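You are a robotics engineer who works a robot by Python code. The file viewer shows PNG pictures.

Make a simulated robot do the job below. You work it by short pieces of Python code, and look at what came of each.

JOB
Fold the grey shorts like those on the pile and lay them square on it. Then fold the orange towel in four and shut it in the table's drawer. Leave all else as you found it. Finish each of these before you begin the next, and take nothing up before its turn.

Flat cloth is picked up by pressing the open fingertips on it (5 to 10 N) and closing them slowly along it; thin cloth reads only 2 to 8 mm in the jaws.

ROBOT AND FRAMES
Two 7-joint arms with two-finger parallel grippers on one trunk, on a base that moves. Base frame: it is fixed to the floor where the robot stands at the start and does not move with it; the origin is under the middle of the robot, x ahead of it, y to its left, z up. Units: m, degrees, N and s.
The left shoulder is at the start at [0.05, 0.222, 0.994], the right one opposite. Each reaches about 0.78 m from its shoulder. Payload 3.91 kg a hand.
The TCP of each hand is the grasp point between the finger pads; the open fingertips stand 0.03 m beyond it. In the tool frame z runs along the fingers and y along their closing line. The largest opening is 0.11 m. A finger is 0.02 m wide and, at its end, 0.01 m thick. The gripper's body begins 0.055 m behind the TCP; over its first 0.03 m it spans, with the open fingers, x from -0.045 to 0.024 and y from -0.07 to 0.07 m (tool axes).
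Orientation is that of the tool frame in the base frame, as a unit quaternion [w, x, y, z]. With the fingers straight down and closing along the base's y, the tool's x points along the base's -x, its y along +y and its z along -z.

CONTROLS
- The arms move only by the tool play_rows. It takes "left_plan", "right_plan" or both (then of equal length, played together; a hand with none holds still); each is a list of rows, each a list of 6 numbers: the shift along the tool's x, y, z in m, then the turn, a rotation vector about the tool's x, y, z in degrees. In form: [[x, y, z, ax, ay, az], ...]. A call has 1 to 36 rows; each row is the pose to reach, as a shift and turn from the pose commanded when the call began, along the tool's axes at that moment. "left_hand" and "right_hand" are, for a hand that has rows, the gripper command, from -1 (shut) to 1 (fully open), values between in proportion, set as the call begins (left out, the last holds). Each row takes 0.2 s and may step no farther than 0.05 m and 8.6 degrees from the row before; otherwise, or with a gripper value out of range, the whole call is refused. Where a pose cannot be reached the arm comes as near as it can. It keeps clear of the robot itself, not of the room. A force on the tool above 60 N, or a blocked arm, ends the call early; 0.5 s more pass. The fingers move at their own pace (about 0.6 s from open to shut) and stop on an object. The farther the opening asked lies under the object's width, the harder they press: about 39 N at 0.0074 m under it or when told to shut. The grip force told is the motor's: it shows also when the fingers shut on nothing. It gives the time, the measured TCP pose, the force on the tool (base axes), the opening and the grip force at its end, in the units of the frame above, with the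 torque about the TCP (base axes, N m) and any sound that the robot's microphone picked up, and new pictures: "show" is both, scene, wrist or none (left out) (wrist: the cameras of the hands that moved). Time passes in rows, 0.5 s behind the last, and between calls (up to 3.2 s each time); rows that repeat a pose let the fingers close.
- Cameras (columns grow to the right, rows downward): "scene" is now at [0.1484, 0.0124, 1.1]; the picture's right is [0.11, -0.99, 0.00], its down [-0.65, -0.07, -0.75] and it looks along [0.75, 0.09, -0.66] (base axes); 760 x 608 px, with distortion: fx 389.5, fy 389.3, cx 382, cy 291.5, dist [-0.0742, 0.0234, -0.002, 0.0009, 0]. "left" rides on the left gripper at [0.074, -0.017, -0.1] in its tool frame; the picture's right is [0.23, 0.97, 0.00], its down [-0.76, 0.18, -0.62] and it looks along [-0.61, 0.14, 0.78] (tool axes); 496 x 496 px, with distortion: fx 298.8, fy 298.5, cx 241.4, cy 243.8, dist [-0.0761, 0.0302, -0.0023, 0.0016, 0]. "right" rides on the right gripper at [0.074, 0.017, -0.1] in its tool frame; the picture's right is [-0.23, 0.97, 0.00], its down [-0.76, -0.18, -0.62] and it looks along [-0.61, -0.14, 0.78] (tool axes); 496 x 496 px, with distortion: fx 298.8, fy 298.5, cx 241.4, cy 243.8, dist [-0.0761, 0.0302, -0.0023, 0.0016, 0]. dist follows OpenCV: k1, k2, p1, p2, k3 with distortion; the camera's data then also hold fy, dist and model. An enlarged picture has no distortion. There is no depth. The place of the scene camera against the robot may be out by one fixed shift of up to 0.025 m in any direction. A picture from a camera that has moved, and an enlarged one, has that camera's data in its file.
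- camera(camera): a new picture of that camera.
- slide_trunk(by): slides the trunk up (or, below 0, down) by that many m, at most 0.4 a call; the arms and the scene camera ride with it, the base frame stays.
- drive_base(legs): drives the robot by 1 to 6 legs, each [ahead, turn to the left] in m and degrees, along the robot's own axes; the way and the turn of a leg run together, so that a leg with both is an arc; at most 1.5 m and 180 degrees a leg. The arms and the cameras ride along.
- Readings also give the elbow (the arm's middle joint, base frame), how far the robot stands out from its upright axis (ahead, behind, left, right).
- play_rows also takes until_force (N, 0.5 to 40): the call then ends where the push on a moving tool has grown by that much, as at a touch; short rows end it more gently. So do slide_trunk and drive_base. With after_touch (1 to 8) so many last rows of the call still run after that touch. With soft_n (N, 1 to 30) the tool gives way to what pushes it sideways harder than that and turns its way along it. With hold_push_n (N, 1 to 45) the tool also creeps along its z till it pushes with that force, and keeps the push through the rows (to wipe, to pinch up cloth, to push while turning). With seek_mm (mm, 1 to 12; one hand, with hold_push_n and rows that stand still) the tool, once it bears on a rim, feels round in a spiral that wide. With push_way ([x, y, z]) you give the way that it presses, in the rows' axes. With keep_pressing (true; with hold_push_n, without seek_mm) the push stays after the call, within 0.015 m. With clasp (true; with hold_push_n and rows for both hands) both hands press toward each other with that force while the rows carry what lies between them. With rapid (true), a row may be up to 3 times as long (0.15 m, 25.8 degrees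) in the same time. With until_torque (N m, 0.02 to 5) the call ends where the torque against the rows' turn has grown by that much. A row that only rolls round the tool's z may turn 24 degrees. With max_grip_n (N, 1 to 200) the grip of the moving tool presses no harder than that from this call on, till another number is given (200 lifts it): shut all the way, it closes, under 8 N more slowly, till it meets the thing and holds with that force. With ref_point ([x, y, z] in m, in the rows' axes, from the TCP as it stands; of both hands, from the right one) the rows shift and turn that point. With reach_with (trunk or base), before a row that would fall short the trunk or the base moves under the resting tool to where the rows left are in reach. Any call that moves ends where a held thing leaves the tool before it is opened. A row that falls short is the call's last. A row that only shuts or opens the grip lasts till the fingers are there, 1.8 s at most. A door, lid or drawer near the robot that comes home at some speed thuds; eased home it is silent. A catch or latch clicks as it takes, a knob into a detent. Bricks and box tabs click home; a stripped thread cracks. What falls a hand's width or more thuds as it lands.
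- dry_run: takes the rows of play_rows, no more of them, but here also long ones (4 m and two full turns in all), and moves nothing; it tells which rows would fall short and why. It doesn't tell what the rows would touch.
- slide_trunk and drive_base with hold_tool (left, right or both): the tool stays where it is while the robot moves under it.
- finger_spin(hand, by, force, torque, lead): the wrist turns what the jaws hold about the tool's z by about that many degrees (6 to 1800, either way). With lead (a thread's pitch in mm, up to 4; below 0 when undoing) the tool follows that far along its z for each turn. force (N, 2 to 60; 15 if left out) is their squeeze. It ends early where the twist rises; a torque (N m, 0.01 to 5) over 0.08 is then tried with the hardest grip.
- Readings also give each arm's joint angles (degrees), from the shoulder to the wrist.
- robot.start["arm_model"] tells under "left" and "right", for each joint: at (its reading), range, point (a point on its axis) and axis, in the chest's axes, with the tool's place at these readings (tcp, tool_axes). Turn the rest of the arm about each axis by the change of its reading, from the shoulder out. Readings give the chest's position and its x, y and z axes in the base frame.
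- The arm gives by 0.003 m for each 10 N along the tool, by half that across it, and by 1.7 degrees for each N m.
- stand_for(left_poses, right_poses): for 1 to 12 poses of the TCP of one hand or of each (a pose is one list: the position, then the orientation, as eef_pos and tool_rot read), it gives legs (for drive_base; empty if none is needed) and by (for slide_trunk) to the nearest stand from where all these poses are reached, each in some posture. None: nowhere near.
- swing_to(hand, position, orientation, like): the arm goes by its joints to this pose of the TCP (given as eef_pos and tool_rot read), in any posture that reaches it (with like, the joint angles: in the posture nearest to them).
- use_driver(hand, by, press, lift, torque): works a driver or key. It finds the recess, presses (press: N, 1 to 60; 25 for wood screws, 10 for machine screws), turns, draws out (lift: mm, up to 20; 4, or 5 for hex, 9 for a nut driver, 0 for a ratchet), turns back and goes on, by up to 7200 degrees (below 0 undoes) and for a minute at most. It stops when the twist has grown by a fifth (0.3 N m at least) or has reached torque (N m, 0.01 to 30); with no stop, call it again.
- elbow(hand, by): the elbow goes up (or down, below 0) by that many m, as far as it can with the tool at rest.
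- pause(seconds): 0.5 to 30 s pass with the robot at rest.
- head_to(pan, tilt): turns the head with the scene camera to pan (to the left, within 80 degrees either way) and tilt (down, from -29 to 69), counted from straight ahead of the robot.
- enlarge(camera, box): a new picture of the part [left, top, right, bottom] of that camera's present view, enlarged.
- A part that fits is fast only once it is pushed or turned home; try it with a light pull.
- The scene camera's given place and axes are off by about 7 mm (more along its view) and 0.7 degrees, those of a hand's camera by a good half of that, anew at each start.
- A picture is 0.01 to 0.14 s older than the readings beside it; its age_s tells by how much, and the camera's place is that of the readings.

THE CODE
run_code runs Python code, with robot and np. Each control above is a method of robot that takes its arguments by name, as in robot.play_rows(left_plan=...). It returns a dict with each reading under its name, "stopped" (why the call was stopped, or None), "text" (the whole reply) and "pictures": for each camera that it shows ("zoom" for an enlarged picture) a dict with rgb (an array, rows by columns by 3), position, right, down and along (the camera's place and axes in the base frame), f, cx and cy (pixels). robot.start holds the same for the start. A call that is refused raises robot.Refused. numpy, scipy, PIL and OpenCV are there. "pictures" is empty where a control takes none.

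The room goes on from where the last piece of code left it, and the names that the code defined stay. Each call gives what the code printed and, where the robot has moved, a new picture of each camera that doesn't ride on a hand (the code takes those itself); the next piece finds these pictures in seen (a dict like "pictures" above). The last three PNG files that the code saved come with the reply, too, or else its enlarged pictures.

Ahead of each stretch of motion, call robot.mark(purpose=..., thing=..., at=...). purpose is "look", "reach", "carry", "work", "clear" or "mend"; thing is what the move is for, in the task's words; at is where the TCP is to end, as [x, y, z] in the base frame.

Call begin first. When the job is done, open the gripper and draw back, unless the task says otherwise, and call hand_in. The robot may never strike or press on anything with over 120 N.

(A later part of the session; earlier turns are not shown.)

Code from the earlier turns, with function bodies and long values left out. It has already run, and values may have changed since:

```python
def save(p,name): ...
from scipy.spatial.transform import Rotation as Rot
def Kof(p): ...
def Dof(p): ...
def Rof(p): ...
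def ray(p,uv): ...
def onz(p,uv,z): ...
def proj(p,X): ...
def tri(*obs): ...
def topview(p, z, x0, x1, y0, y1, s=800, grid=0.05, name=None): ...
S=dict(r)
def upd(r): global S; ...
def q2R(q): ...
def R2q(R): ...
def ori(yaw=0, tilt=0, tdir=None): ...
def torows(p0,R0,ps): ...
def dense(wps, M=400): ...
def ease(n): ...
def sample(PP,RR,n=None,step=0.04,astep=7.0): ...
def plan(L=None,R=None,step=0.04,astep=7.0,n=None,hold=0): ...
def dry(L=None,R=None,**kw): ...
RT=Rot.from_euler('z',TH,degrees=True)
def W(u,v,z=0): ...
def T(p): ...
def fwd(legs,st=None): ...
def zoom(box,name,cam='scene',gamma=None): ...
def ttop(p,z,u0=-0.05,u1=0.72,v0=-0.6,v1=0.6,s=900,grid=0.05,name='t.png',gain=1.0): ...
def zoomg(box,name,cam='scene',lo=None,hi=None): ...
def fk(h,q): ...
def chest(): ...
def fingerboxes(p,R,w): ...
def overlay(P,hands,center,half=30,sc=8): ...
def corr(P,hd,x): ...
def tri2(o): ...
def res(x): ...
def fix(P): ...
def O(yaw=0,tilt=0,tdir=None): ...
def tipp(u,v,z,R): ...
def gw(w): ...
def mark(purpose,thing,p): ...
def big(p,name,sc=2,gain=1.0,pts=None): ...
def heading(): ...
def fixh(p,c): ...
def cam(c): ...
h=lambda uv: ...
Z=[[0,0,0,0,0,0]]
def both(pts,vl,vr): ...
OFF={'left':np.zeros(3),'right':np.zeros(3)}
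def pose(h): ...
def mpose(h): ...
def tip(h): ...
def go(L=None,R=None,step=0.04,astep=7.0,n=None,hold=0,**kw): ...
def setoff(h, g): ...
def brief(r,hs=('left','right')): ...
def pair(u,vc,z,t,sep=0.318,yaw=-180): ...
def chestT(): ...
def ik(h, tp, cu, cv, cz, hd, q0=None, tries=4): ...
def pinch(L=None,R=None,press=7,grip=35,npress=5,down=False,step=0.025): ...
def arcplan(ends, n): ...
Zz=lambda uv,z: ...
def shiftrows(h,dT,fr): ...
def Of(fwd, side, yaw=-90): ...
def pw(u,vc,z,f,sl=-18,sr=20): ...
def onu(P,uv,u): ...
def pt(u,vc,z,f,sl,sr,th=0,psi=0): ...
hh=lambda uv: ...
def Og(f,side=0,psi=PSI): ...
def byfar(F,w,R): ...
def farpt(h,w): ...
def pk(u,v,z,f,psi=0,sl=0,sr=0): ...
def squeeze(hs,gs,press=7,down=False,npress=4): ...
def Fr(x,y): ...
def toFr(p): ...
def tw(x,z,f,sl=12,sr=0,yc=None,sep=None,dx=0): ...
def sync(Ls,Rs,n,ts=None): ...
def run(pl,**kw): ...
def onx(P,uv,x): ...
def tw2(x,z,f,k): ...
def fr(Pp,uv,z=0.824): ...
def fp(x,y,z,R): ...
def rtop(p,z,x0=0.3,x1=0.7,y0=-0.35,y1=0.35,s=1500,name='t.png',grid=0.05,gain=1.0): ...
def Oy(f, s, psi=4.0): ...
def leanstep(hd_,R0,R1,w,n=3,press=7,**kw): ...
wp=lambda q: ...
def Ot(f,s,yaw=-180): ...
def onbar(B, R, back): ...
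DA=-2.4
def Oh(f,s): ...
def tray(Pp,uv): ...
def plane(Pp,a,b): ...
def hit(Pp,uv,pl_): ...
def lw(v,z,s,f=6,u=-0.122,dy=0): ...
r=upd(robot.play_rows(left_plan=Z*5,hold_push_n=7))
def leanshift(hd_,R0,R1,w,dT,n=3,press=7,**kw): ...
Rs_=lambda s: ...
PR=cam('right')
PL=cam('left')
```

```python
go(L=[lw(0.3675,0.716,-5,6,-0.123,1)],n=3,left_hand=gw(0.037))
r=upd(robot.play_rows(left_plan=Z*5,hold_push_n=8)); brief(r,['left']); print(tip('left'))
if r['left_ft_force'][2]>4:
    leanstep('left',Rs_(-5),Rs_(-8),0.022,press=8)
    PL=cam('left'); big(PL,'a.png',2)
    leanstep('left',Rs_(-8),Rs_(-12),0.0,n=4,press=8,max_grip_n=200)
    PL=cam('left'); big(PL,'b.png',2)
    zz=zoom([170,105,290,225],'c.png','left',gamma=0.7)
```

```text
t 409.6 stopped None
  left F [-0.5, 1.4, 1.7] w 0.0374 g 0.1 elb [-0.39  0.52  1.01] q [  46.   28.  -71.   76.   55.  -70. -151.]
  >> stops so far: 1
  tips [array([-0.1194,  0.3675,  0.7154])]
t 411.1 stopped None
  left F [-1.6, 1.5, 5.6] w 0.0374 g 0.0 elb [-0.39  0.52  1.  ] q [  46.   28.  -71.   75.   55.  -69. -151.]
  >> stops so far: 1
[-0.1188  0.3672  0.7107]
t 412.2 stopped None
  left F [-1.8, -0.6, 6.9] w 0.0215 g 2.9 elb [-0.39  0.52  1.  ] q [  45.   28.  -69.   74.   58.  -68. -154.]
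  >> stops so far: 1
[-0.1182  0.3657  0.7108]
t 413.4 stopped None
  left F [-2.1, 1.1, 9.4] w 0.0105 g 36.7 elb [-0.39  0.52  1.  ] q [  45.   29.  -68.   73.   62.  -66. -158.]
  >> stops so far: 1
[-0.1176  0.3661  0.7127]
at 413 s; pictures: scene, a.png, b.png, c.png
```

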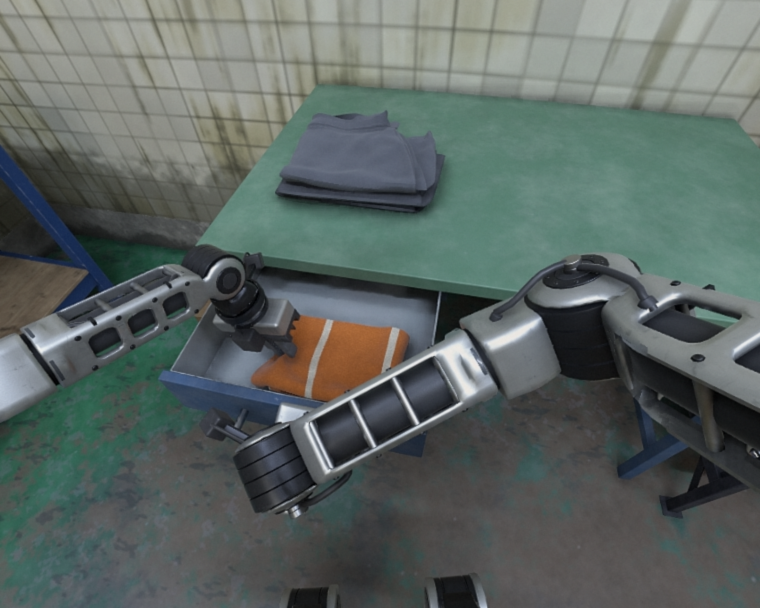

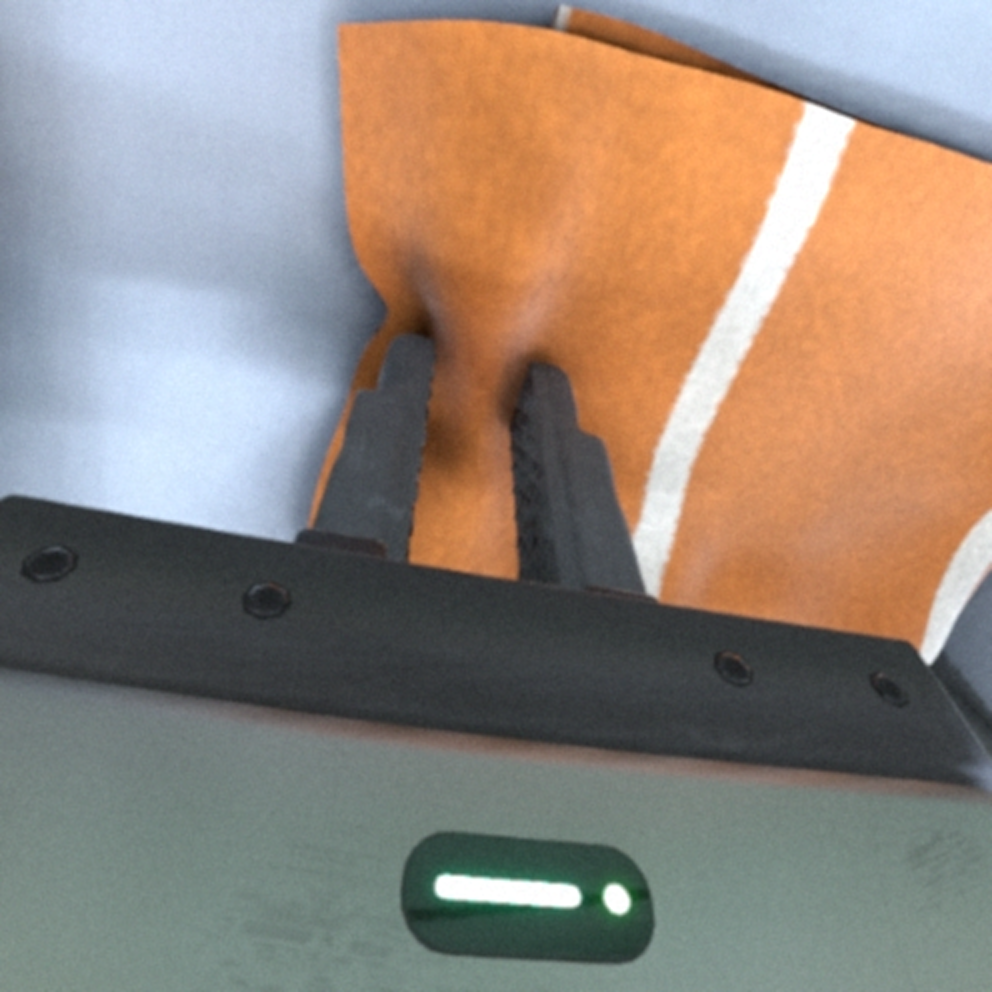

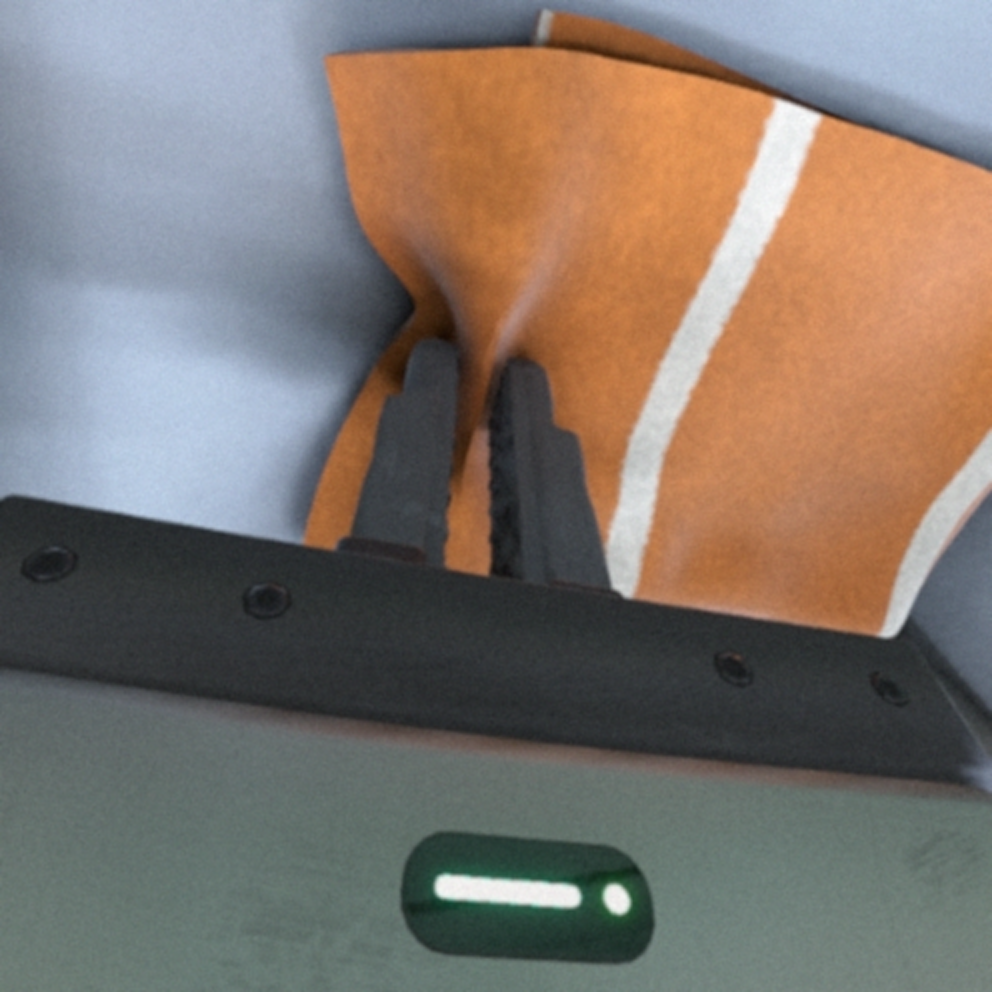

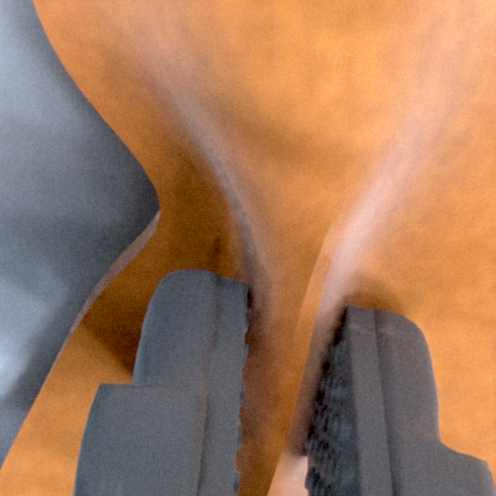

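```python
setoff('left',lw(0.3665,0.712,-12,6,-0.123,1))
up=[(0.363,0.75,-10,6,-0.122),(0.33,0.81,-6,6,-0.121),(0.27,0.853,0,6,-0.121),(0.207,0.858,4,6,-0.12)]
bk=[(0.25,0.828,2,6,-0.12),(0.297,0.775,-2,6,-0.12),(0.315,0.745,-4,6,-0.12)]
d=dry(L=[lw(*q) for q in up+bk])
if 'every row' in d['text']:
    mark('mend','folded towel: line up its upper half',lw(0.323,0.722,-5)[0])
    go(L=[lw(*q) for q in up],step=0.028)
    P=cam('scene'); zz=zoom([200,260,440,452],'a.png',gamma=0.8); PL=cam('left'); big(PL,'b.png',2)
```

```text
every row is in reach
t 416.2 stopped None
  left F [-0.6, 0.8, 1.6] w 0.0094 g 33.3 elb [-0.31  0.43  1.04] q [  60.    8.  -75.   87.   52.  -98. -124.]
  >> stops so far: 1
  tips [array([-0.1228,  0.2075,  0.8564])]
at 417 s; pictures: scene, a.png, b.png
```

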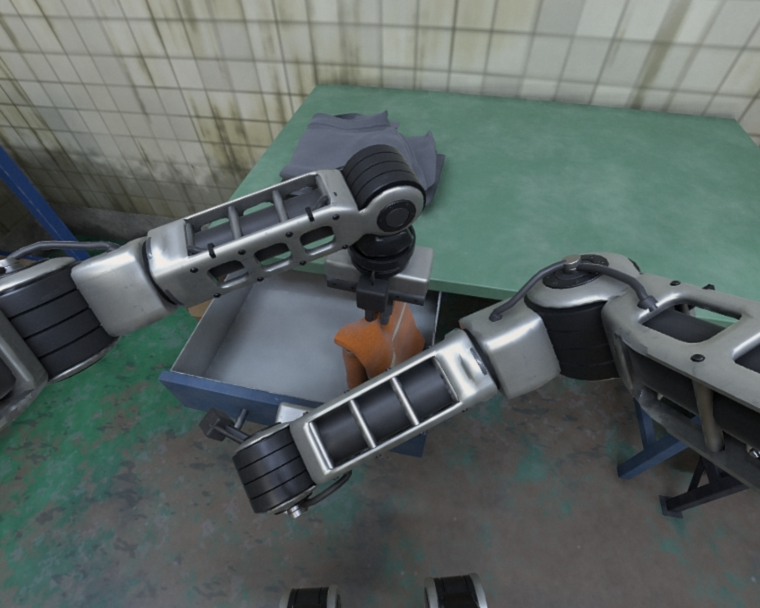

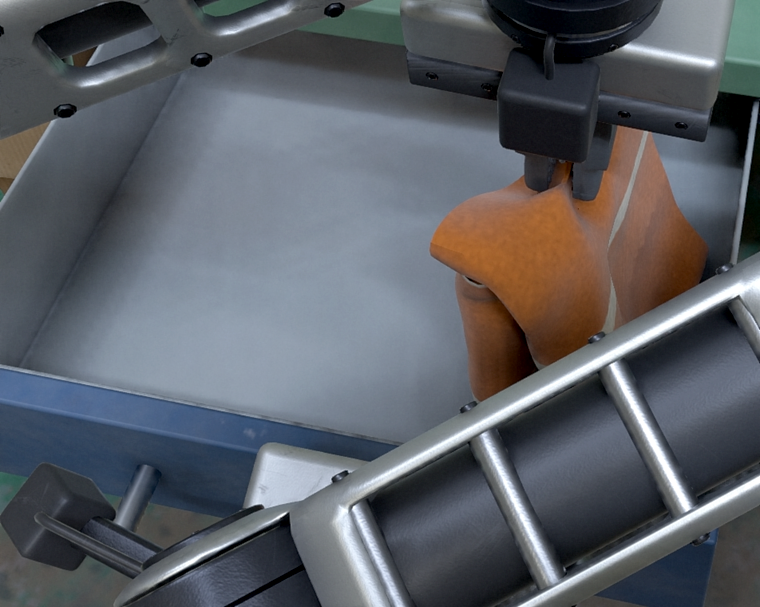

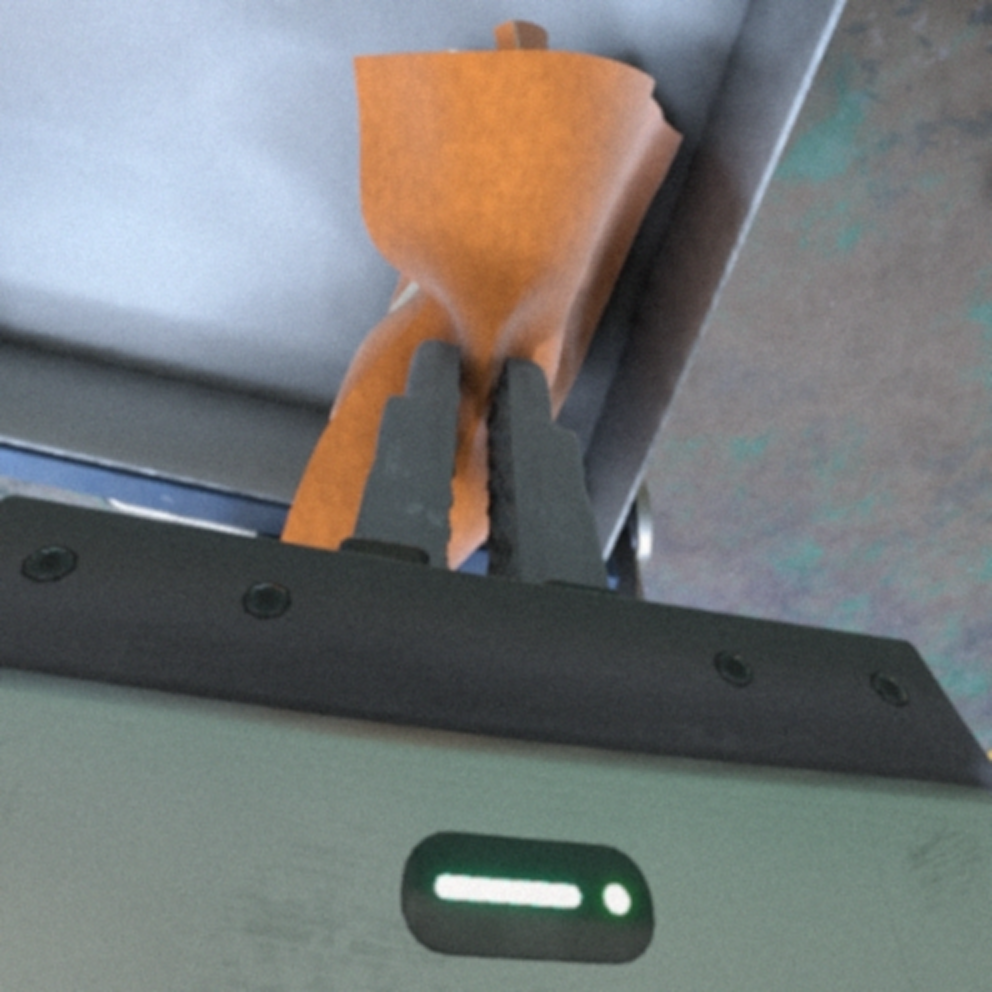

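```python
bk=[(0.255,0.84,0,6,-0.12),(0.315,0.795,-4,6,-0.12),(0.357,0.748,-8,6,-0.12),(0.374,0.719,-8,6,-0.12)]
d=dry(L=[lw(*q) for q in bk])
if 'every row' in d['text']:
    mark('mend','folded towel: line up its upper half',lw(*bk[-1])[0])
    go(L=[lw(*q) for q in bk],step=0.025)
    go(L=[lw(0.381,0.723,-7,6,-0.12),lw(0.388,0.75,-5,6,-0.12)],n=5,left_hand=gw(0.028))
    P=cam('scene'); zz=zoom([200,260,440,452],'a.png',gamma=0.8); PL=cam('left'); big(PL,'b.png',2)
    ttop(PL,0.71,u0=-0.22,u1=-0.02,v0=0.24,v1=0.46,s=4000,grid=0.01,name='c.png')
```

```text
every row is in reach
t 419.1 stopped None
  left F [-1.0, 0.2, 3.7] w 0.0094 g 31.7 elb [-0.39  0.52  1.01] q [  47.   30.  -70.   75.   60.  -68. -156.]
  >> stops so far: 1
  tips [array([-0.1167,  0.3743,  0.7197])]
t 421.3 stopped None
  left F [0.7, -0.9, 0.7] w 0.0281 g 0.2 elb [-0.39  0.54  1.02] q [  49.   32.  -70.   80.   59.  -73. -152.]
  >> stops so far: 1
  tips [array([-0.1175,  0.3869,  0.7487])]
at 421 s; pictures: scene, a.png, b.png, c.png
```

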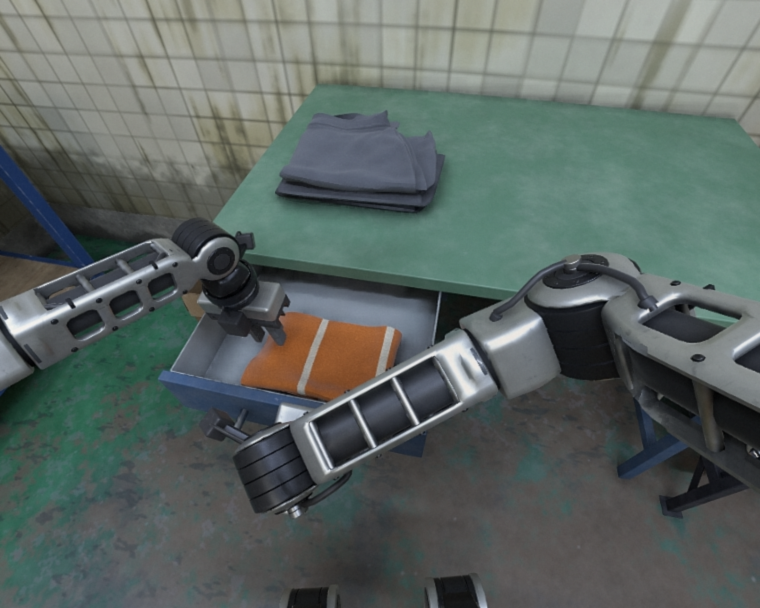

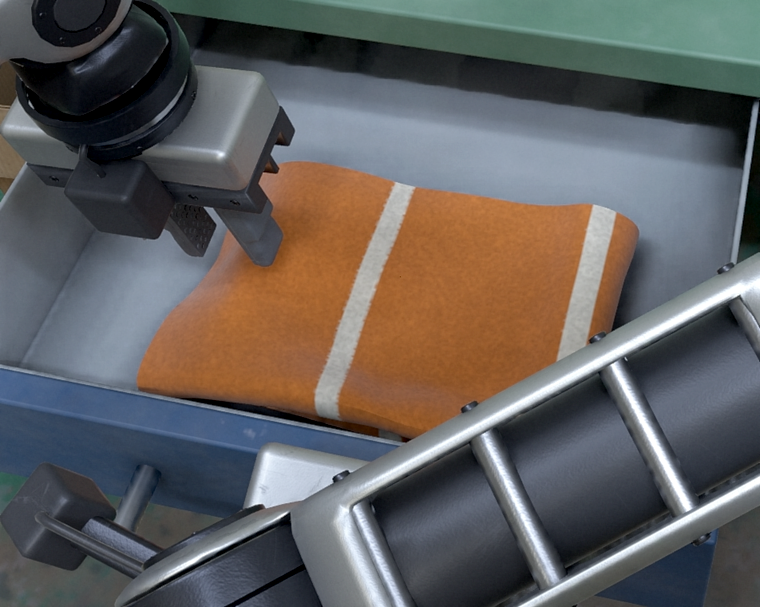

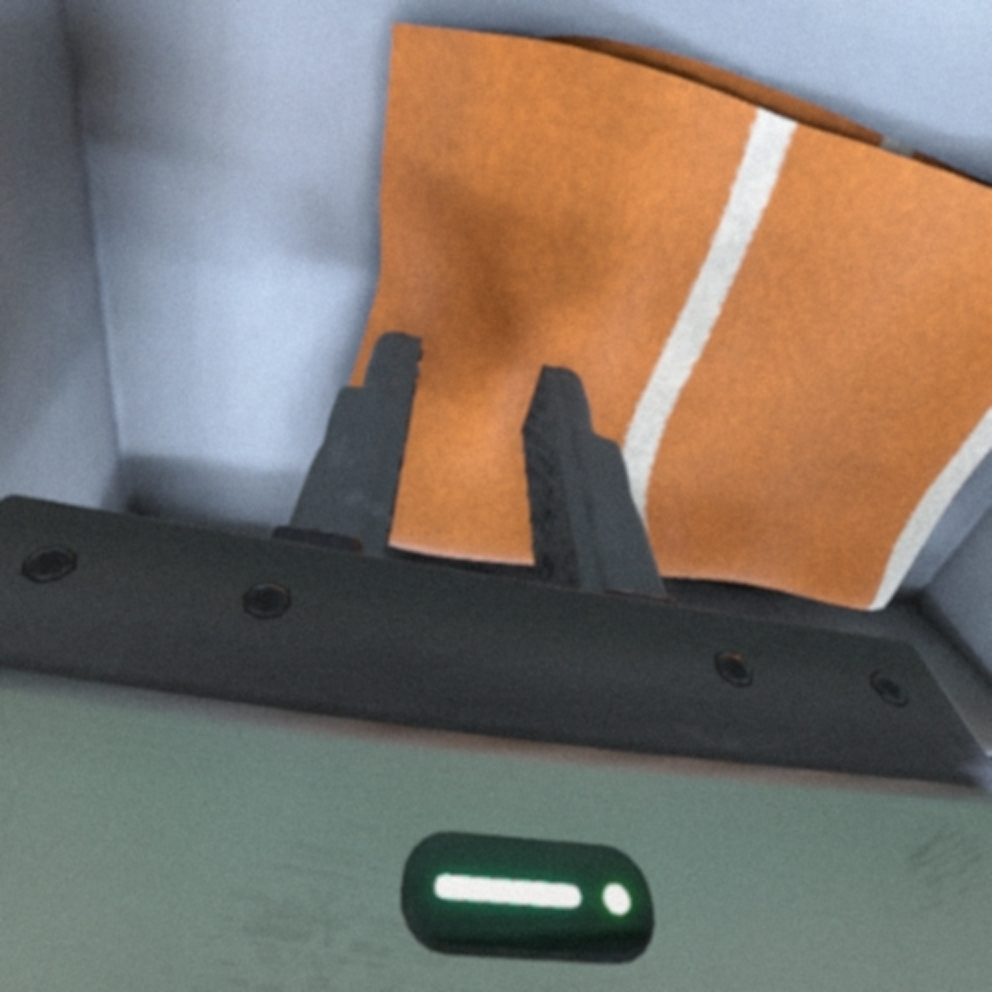

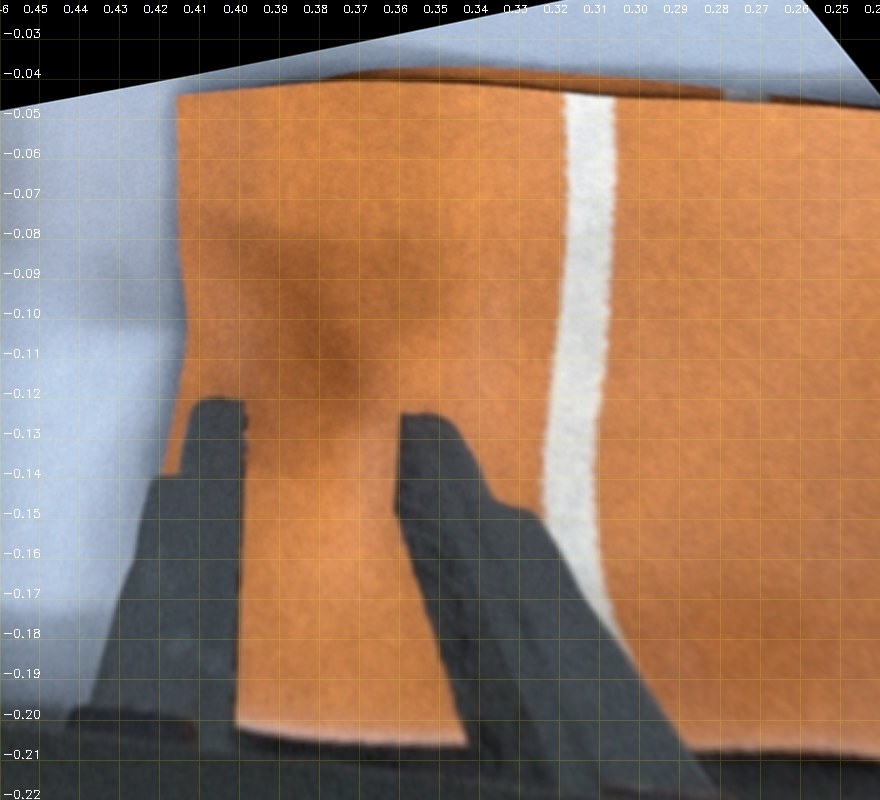

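```python
def lw2(v,z,s,f=0,u=-0.122,yaw=-90): return tipp(u+0.04*(v-0.3),v,z,RT*Rot.from_euler('z',DA,degrees=True)*RT.inv()*Ot(f,s,yaw))
pre=[lw2(0.392,0.775,-2,3,yaw=-140),lw2(0.398,0.75,0,0,yaw=-90)]
g=lw2(0.398,0.711,0)
up=[(0.392,0.75,3),(0.35,0.81,12),(0.29,0.845,18),(0.255,0.84,20)]
bk=[(0.30,0.81,15),(0.345,0.76,7),(0.358,0.725,0)]
d=dry(L=pre+[g]+[lw2(*q) for q in up+bk],step=0.05,astep=8.5)
if 'every row' in d['text']:
    mark('mend','folded towel: line up its upper half',g[0])
    go(L=pre,left_hand=gw(0.045),astep=8.3)
    PL=cam('left'); big(PL,'b.png',2,1.0,fingerboxes(*lw2(0.398,0.708,0),0.045))
    ttop(PL,0.71,u0=-0.23,u1=-0.01,v0=0.24,v1=0.46,s=4000,grid=0.01,name='c.png')
```

```text
every row is in reach
t 424.2 stopped None
  left F [-1.1, 0.7, 2.1] w 0.0452 g 0.2 elb [-0.38  0.51  1.  ] q [ 44.  25. -57.  75.  48. -87. -67.]
  >> stops so far: 1
  tips [array([-0.1178,  0.3978,  0.75  ])]
at 424 s; pictures: scene, b.png, c.png
```

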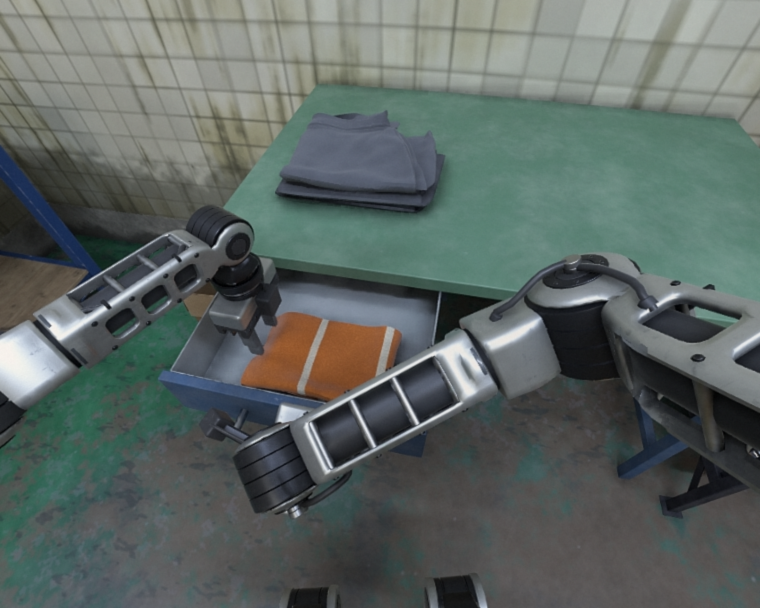

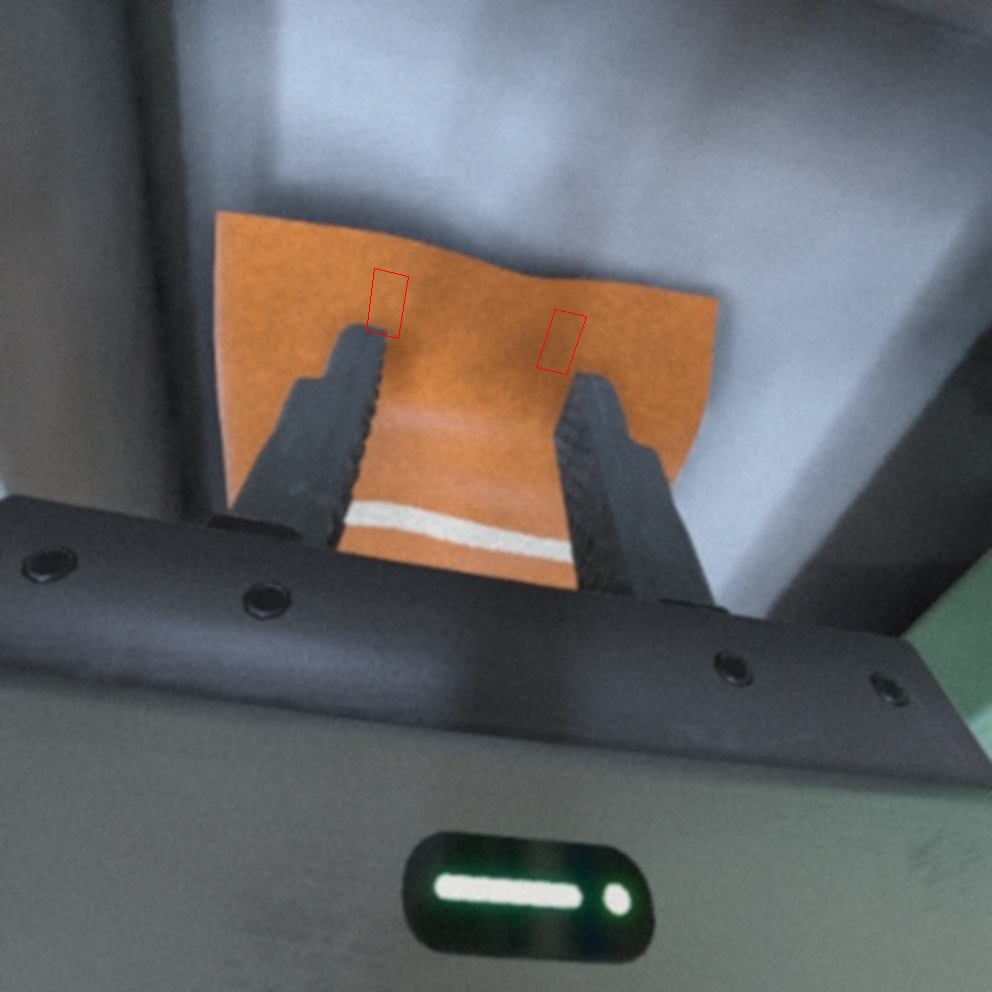

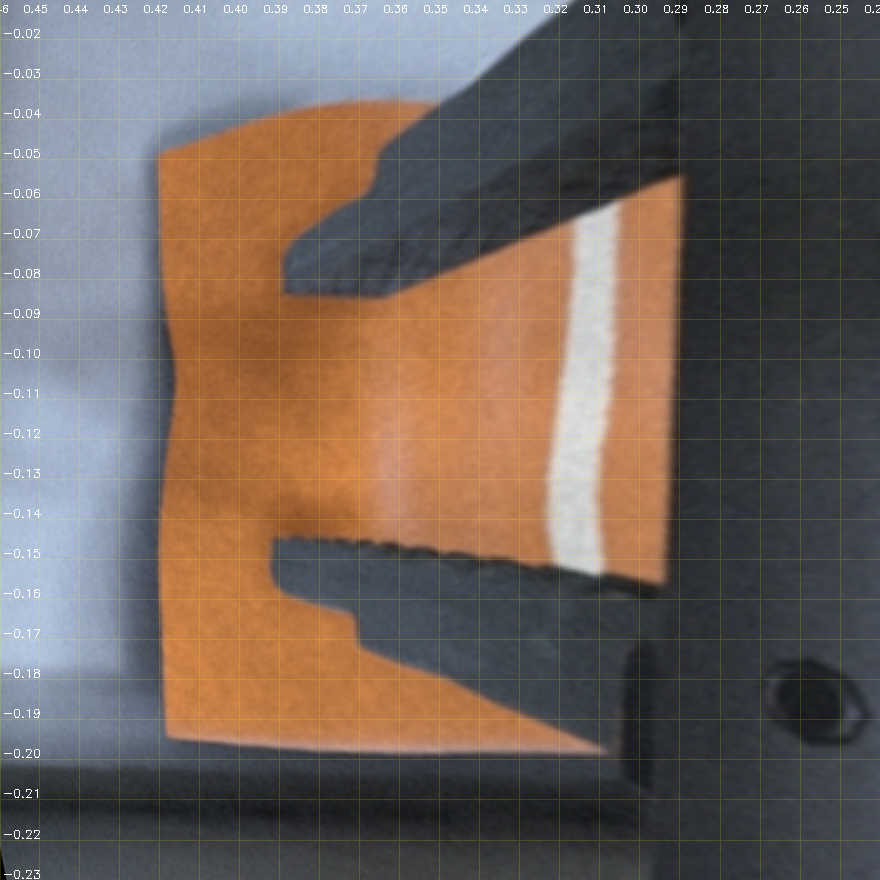

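```python
g=lw2(0.403,0.712,0)
go(L=[g],n=3)
r=upd(robot.play_rows(left_plan=Z*4,hold_push_n=8)); brief(r,['left']); print(tip('left'))
r=upd(robot.play_rows(left_plan=Z*6,left_hand=-1,hold_push_n=8,max_grip_n=200)); brief(r,['left']); print(tip('left'))
setoff('left',g)
PL=cam('left'); big(PL,'a.png',2)
if S['left_gripper_width']>0.004:
    go(L=[lw2(0.40,0.735,2),lw2(0.385,0.772,6)],step=0.025)
    PL=cam('left'); big(PL,'b.png',2); zz=zoom([200,260,440,452],'c.png',gamma=0.8)
```

```text
t 425.2 stopped None
  left F [-1.0, 0.4, 2.8] w 0.0452 g 0.1 elb [-0.39  0.49  0.99] q [ 43.  23. -58.  68.  47. -81. -71.]
  >> stops so far: 1
  tips [array([-0.1181,  0.4036,  0.713 ])]
t 426.3 stopped None
  left F [-1.0, 0.6, 5.7] w 0.0452 g 0.0 elb [-0.38  0.49  0.99] q [ 42.  23. -58.  67.  47. -81. -71.]
  >> stops so far: 1
[-0.1175  0.4041  0.7095]
t 428.4 stopped None
  left F [-1.6, 0.7, 8.1] w 0.0086 g 31.0 elb [-0.39  0.49  0.99] q [ 42.  22. -58.  67.  47. -80. -71.]
  >> stops so far: 1
[-0.1171  0.4036  0.7075]
t 429.7 stopped None
  left F [-1.0, -1.0, 0.3] w 0.0078 g 28.0 elb [-0.38  0.5   1.  ] q [ 46.  23. -60.  79.  44. -93. -61.]
  >> stops so far: 1
  tips [array([-0.119 ,  0.386 ,  0.7725])]
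at 430 s; pictures: scene, a.png, b.png, c.png
```

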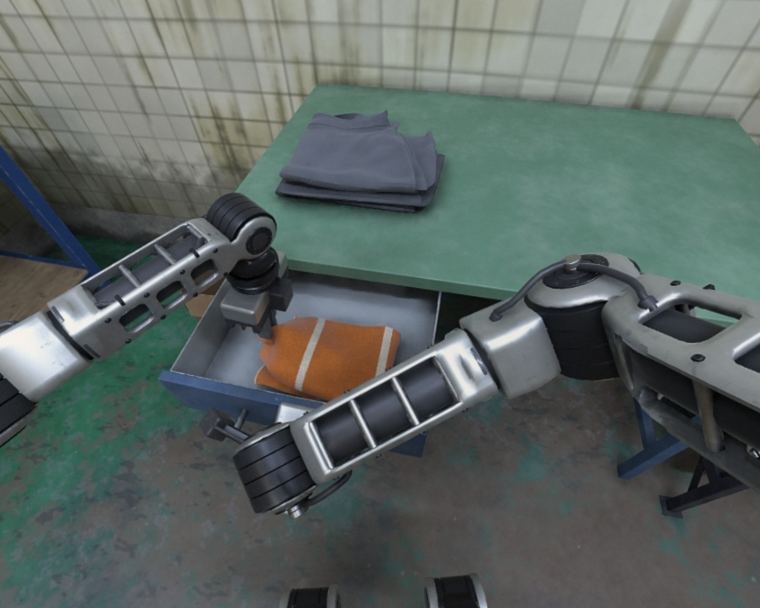

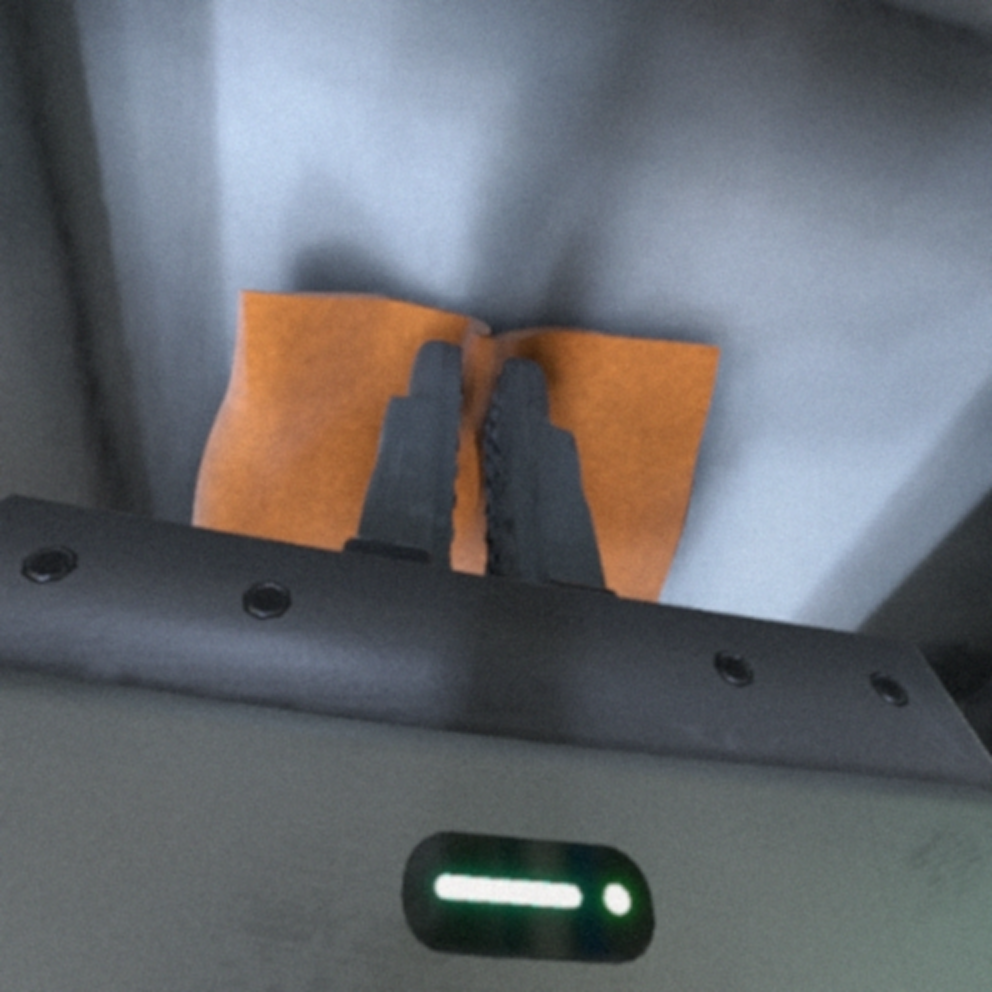

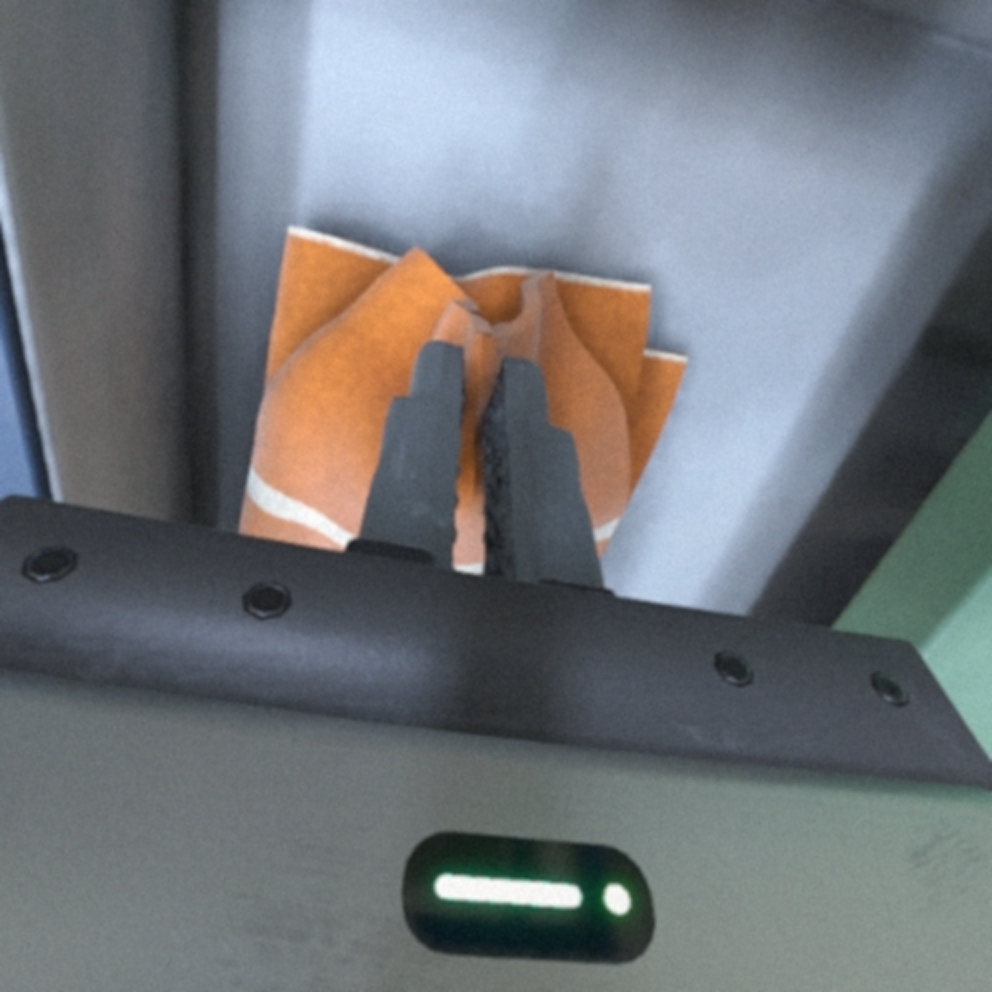

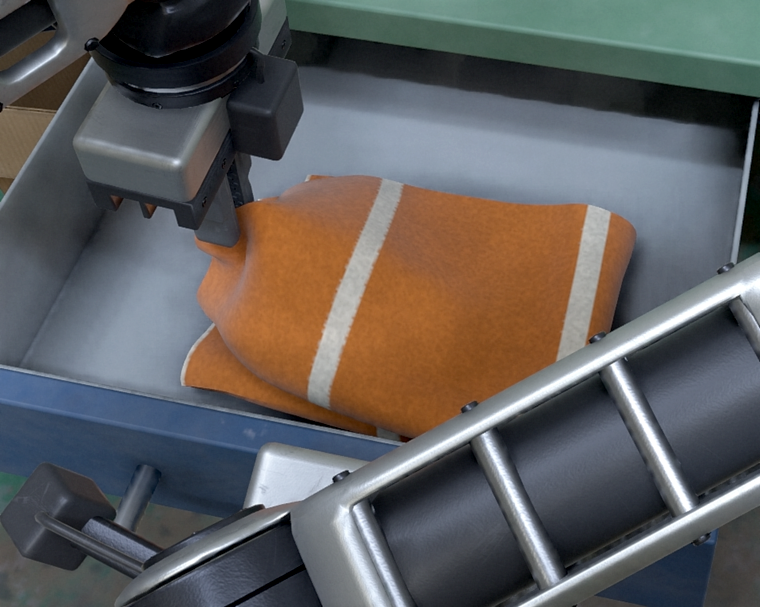

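```python
for n,uv,z in [('near',(290,230),0.712),('far',(650,287),0.708),('lowest far',(687,357),0.703)]: print(n,T(onz(PL,h(uv),z)))
up=[(0.345,0.825,16),(0.29,0.86,24),(0.245,0.855,26)]
for smax in (26,34,42):
    bk=[(0.295,0.815,smax),(0.34,0.77,smax),(0.362,0.73,smax)]
    print(smax,end=' '); d=dry(L=[lw2(*q) for q in up+bk])
```

```text
near [-0.1807  0.4039  0.712 ]
far [-0.0616  0.4071  0.708 ]
lowest far [-0.0377  0.3845  0.703 ]
26 every row is in reach
34 every row is in reach
42 every row is in reach
at 430 s; pictures: scene
```

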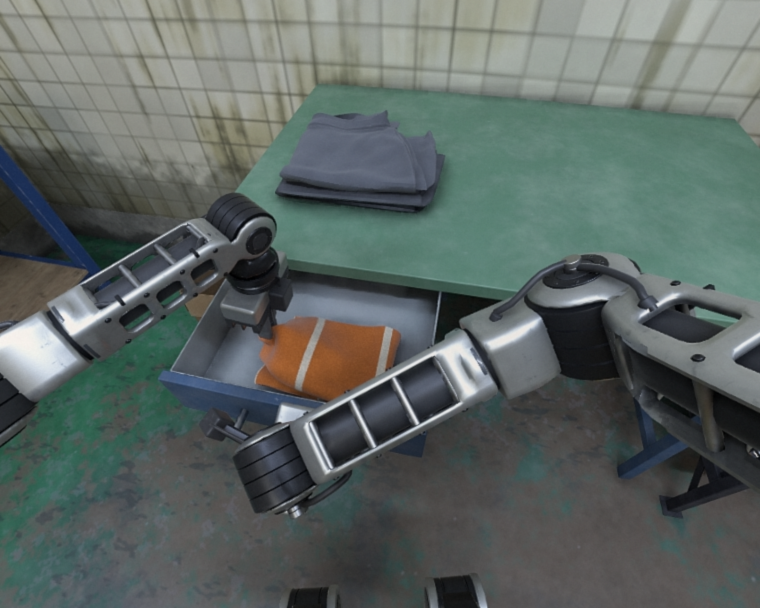

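```python
P=cam('scene'); PL=cam('left')
zs=lambda x,y: np.array([200+(x+.5)*240/760-.5,260+(y+.5)*192/607-.5])
X,e=tri2([(P,zs(183,384)),(PL,h((290,229)))]); print('near corner',T(X),e)
X,e=tri2([(P,zs(309,176)),(PL,h((687,357)))]); print('lowest far corner',T(X),e)
print('scene near',T(onz(P,zs(183,384),0.712)),'scene far',T(onz(P,zs(309,176),0.704)))
zz=zoom([120,90,360,330],'a.png','left',gamma=0.9)
zz=zoom([235,305,335,400],'b.png',gamma=0.8)
```

```text
near corner [-0.1786  0.4001  0.7083] [-2.443   1.2621  5.7604  7.4647]
lowest far corner [-0.0304  0.3804  0.6941] [-0.7125  1.4308  4.1647  2.9055]
scene near [-0.1773  0.3954  0.712 ] scene far [-0.0337  0.376   0.704 ]
at 430 s; pictures: a.png, b.png
```

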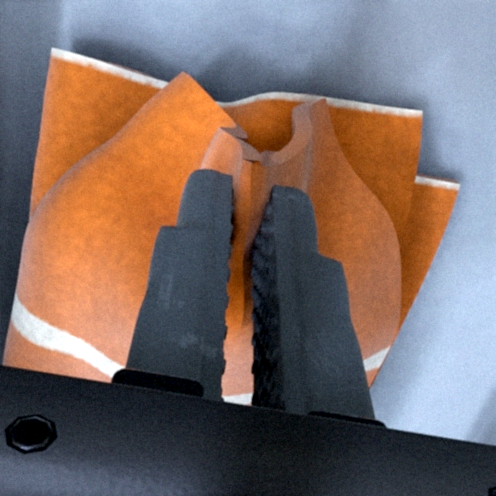

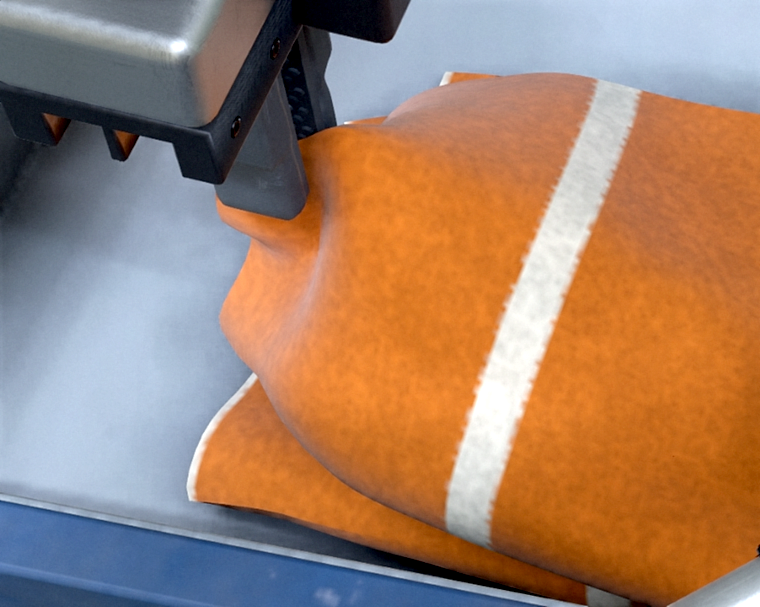

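```python
up=[(0.345,0.825,16),(0.295,0.855,26),(0.26,0.85,32)]
bk=[(0.305,0.815,36),(0.35,0.775,40)]
d=dry(L=[lw2(*q) for q in up+bk+[(0.379,0.73,40)]])
if 'every row' in d['text']:
    mark('mend','folded towel: line up its upper half',lw2(0.379,0.73,40)[0])
    go(L=[lw2(*q) for q in up+bk],step=0.025)
    P=cam('scene'); zz=zoom([200,260,440,452],'a.png',gamma=0.8); PL=cam('left'); big(PL,'b.png',2)
```

```text
every row is in reach
t 433.1 stopped None
  left F [-1.4, -1.4, 2.2] w 0.0078 g 28.6 elb [-0.3   0.41  1.05] q [  62.    4.  -97.   66.   42. -103.  -38.]
  >> stops so far: 1
  tips [array([-0.1196,  0.35  ,  0.7752])]
at 433 s; pictures: scene, a.png, b.png
```

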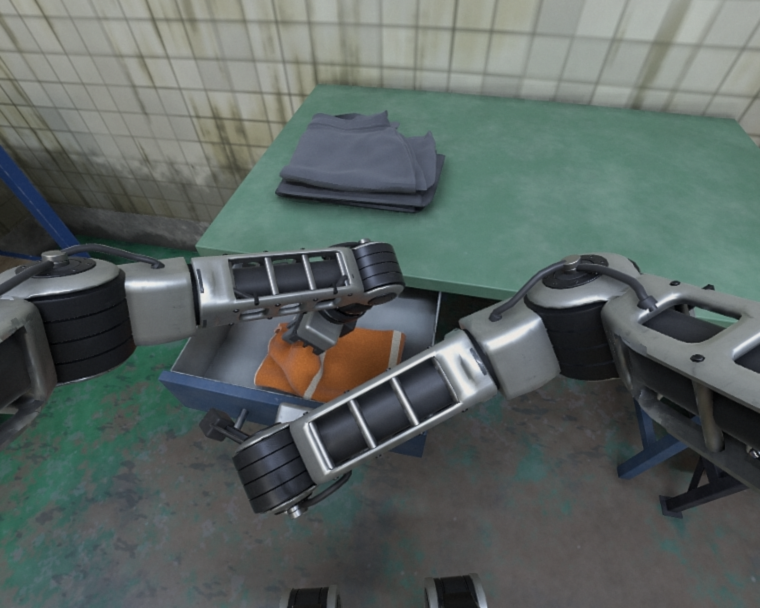

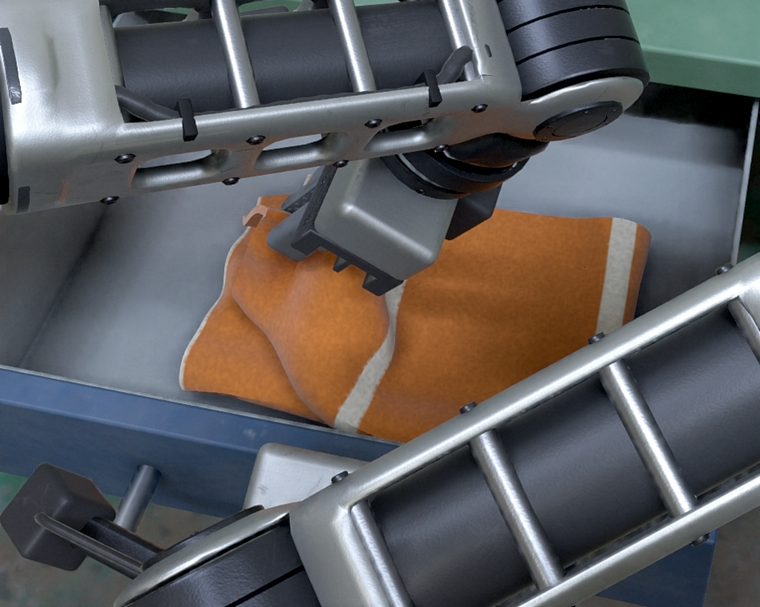

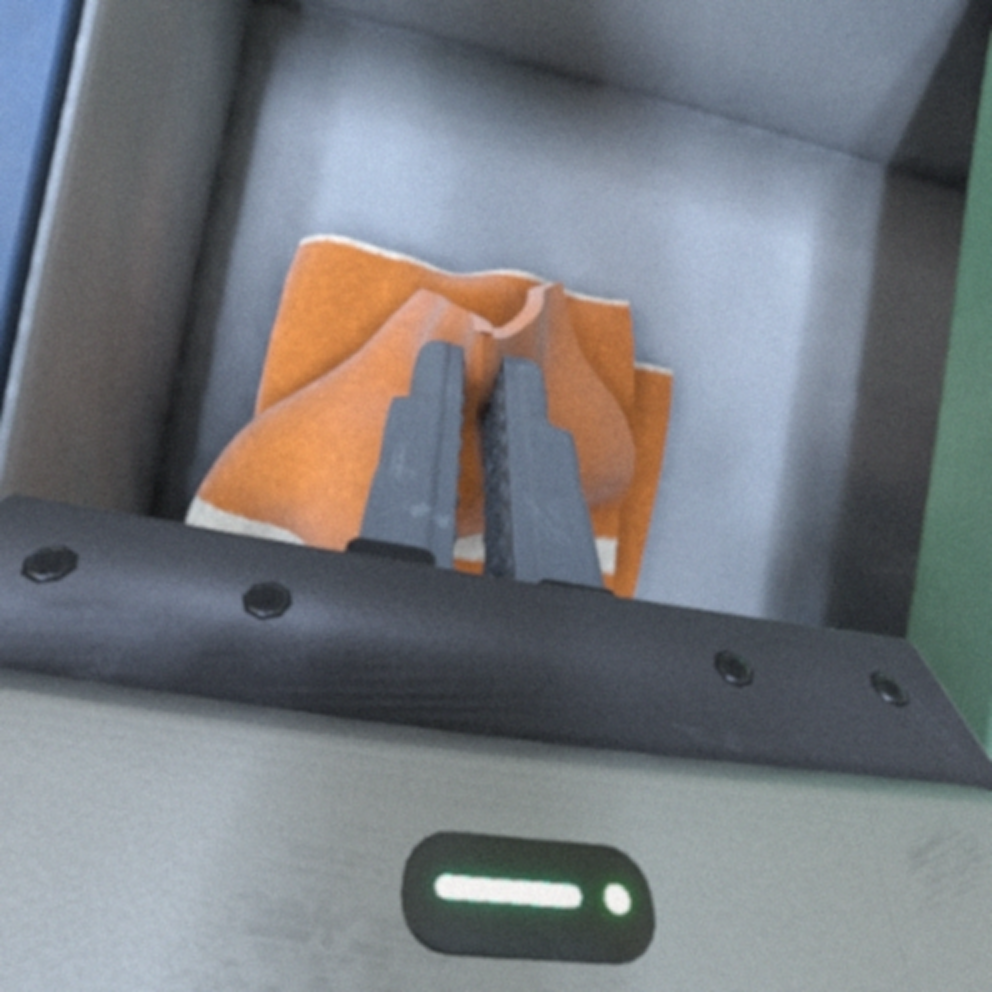

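```python
go(L=[lw2(0.369,0.752,36),lw2(0.381,0.731,28)],n=6)
P=cam('scene'); zz=zoom([200,260,440,452],'a.png',gamma=0.8); PL=cam('left'); big(PL,'b.png',2)
```

```text
t 434.7 stopped None
  left F [0.4, -1.0, 3.4] w 0.0078 g 28.2 elb [-0.32  0.46  1.03] q [ 58.  13. -93.  68.  44. -89. -43.]
  >> stops so far: 1
  tips [array([-0.1182,  0.38  ,  0.7315])]
at 435 s; pictures: scene, a.png, b.png
```

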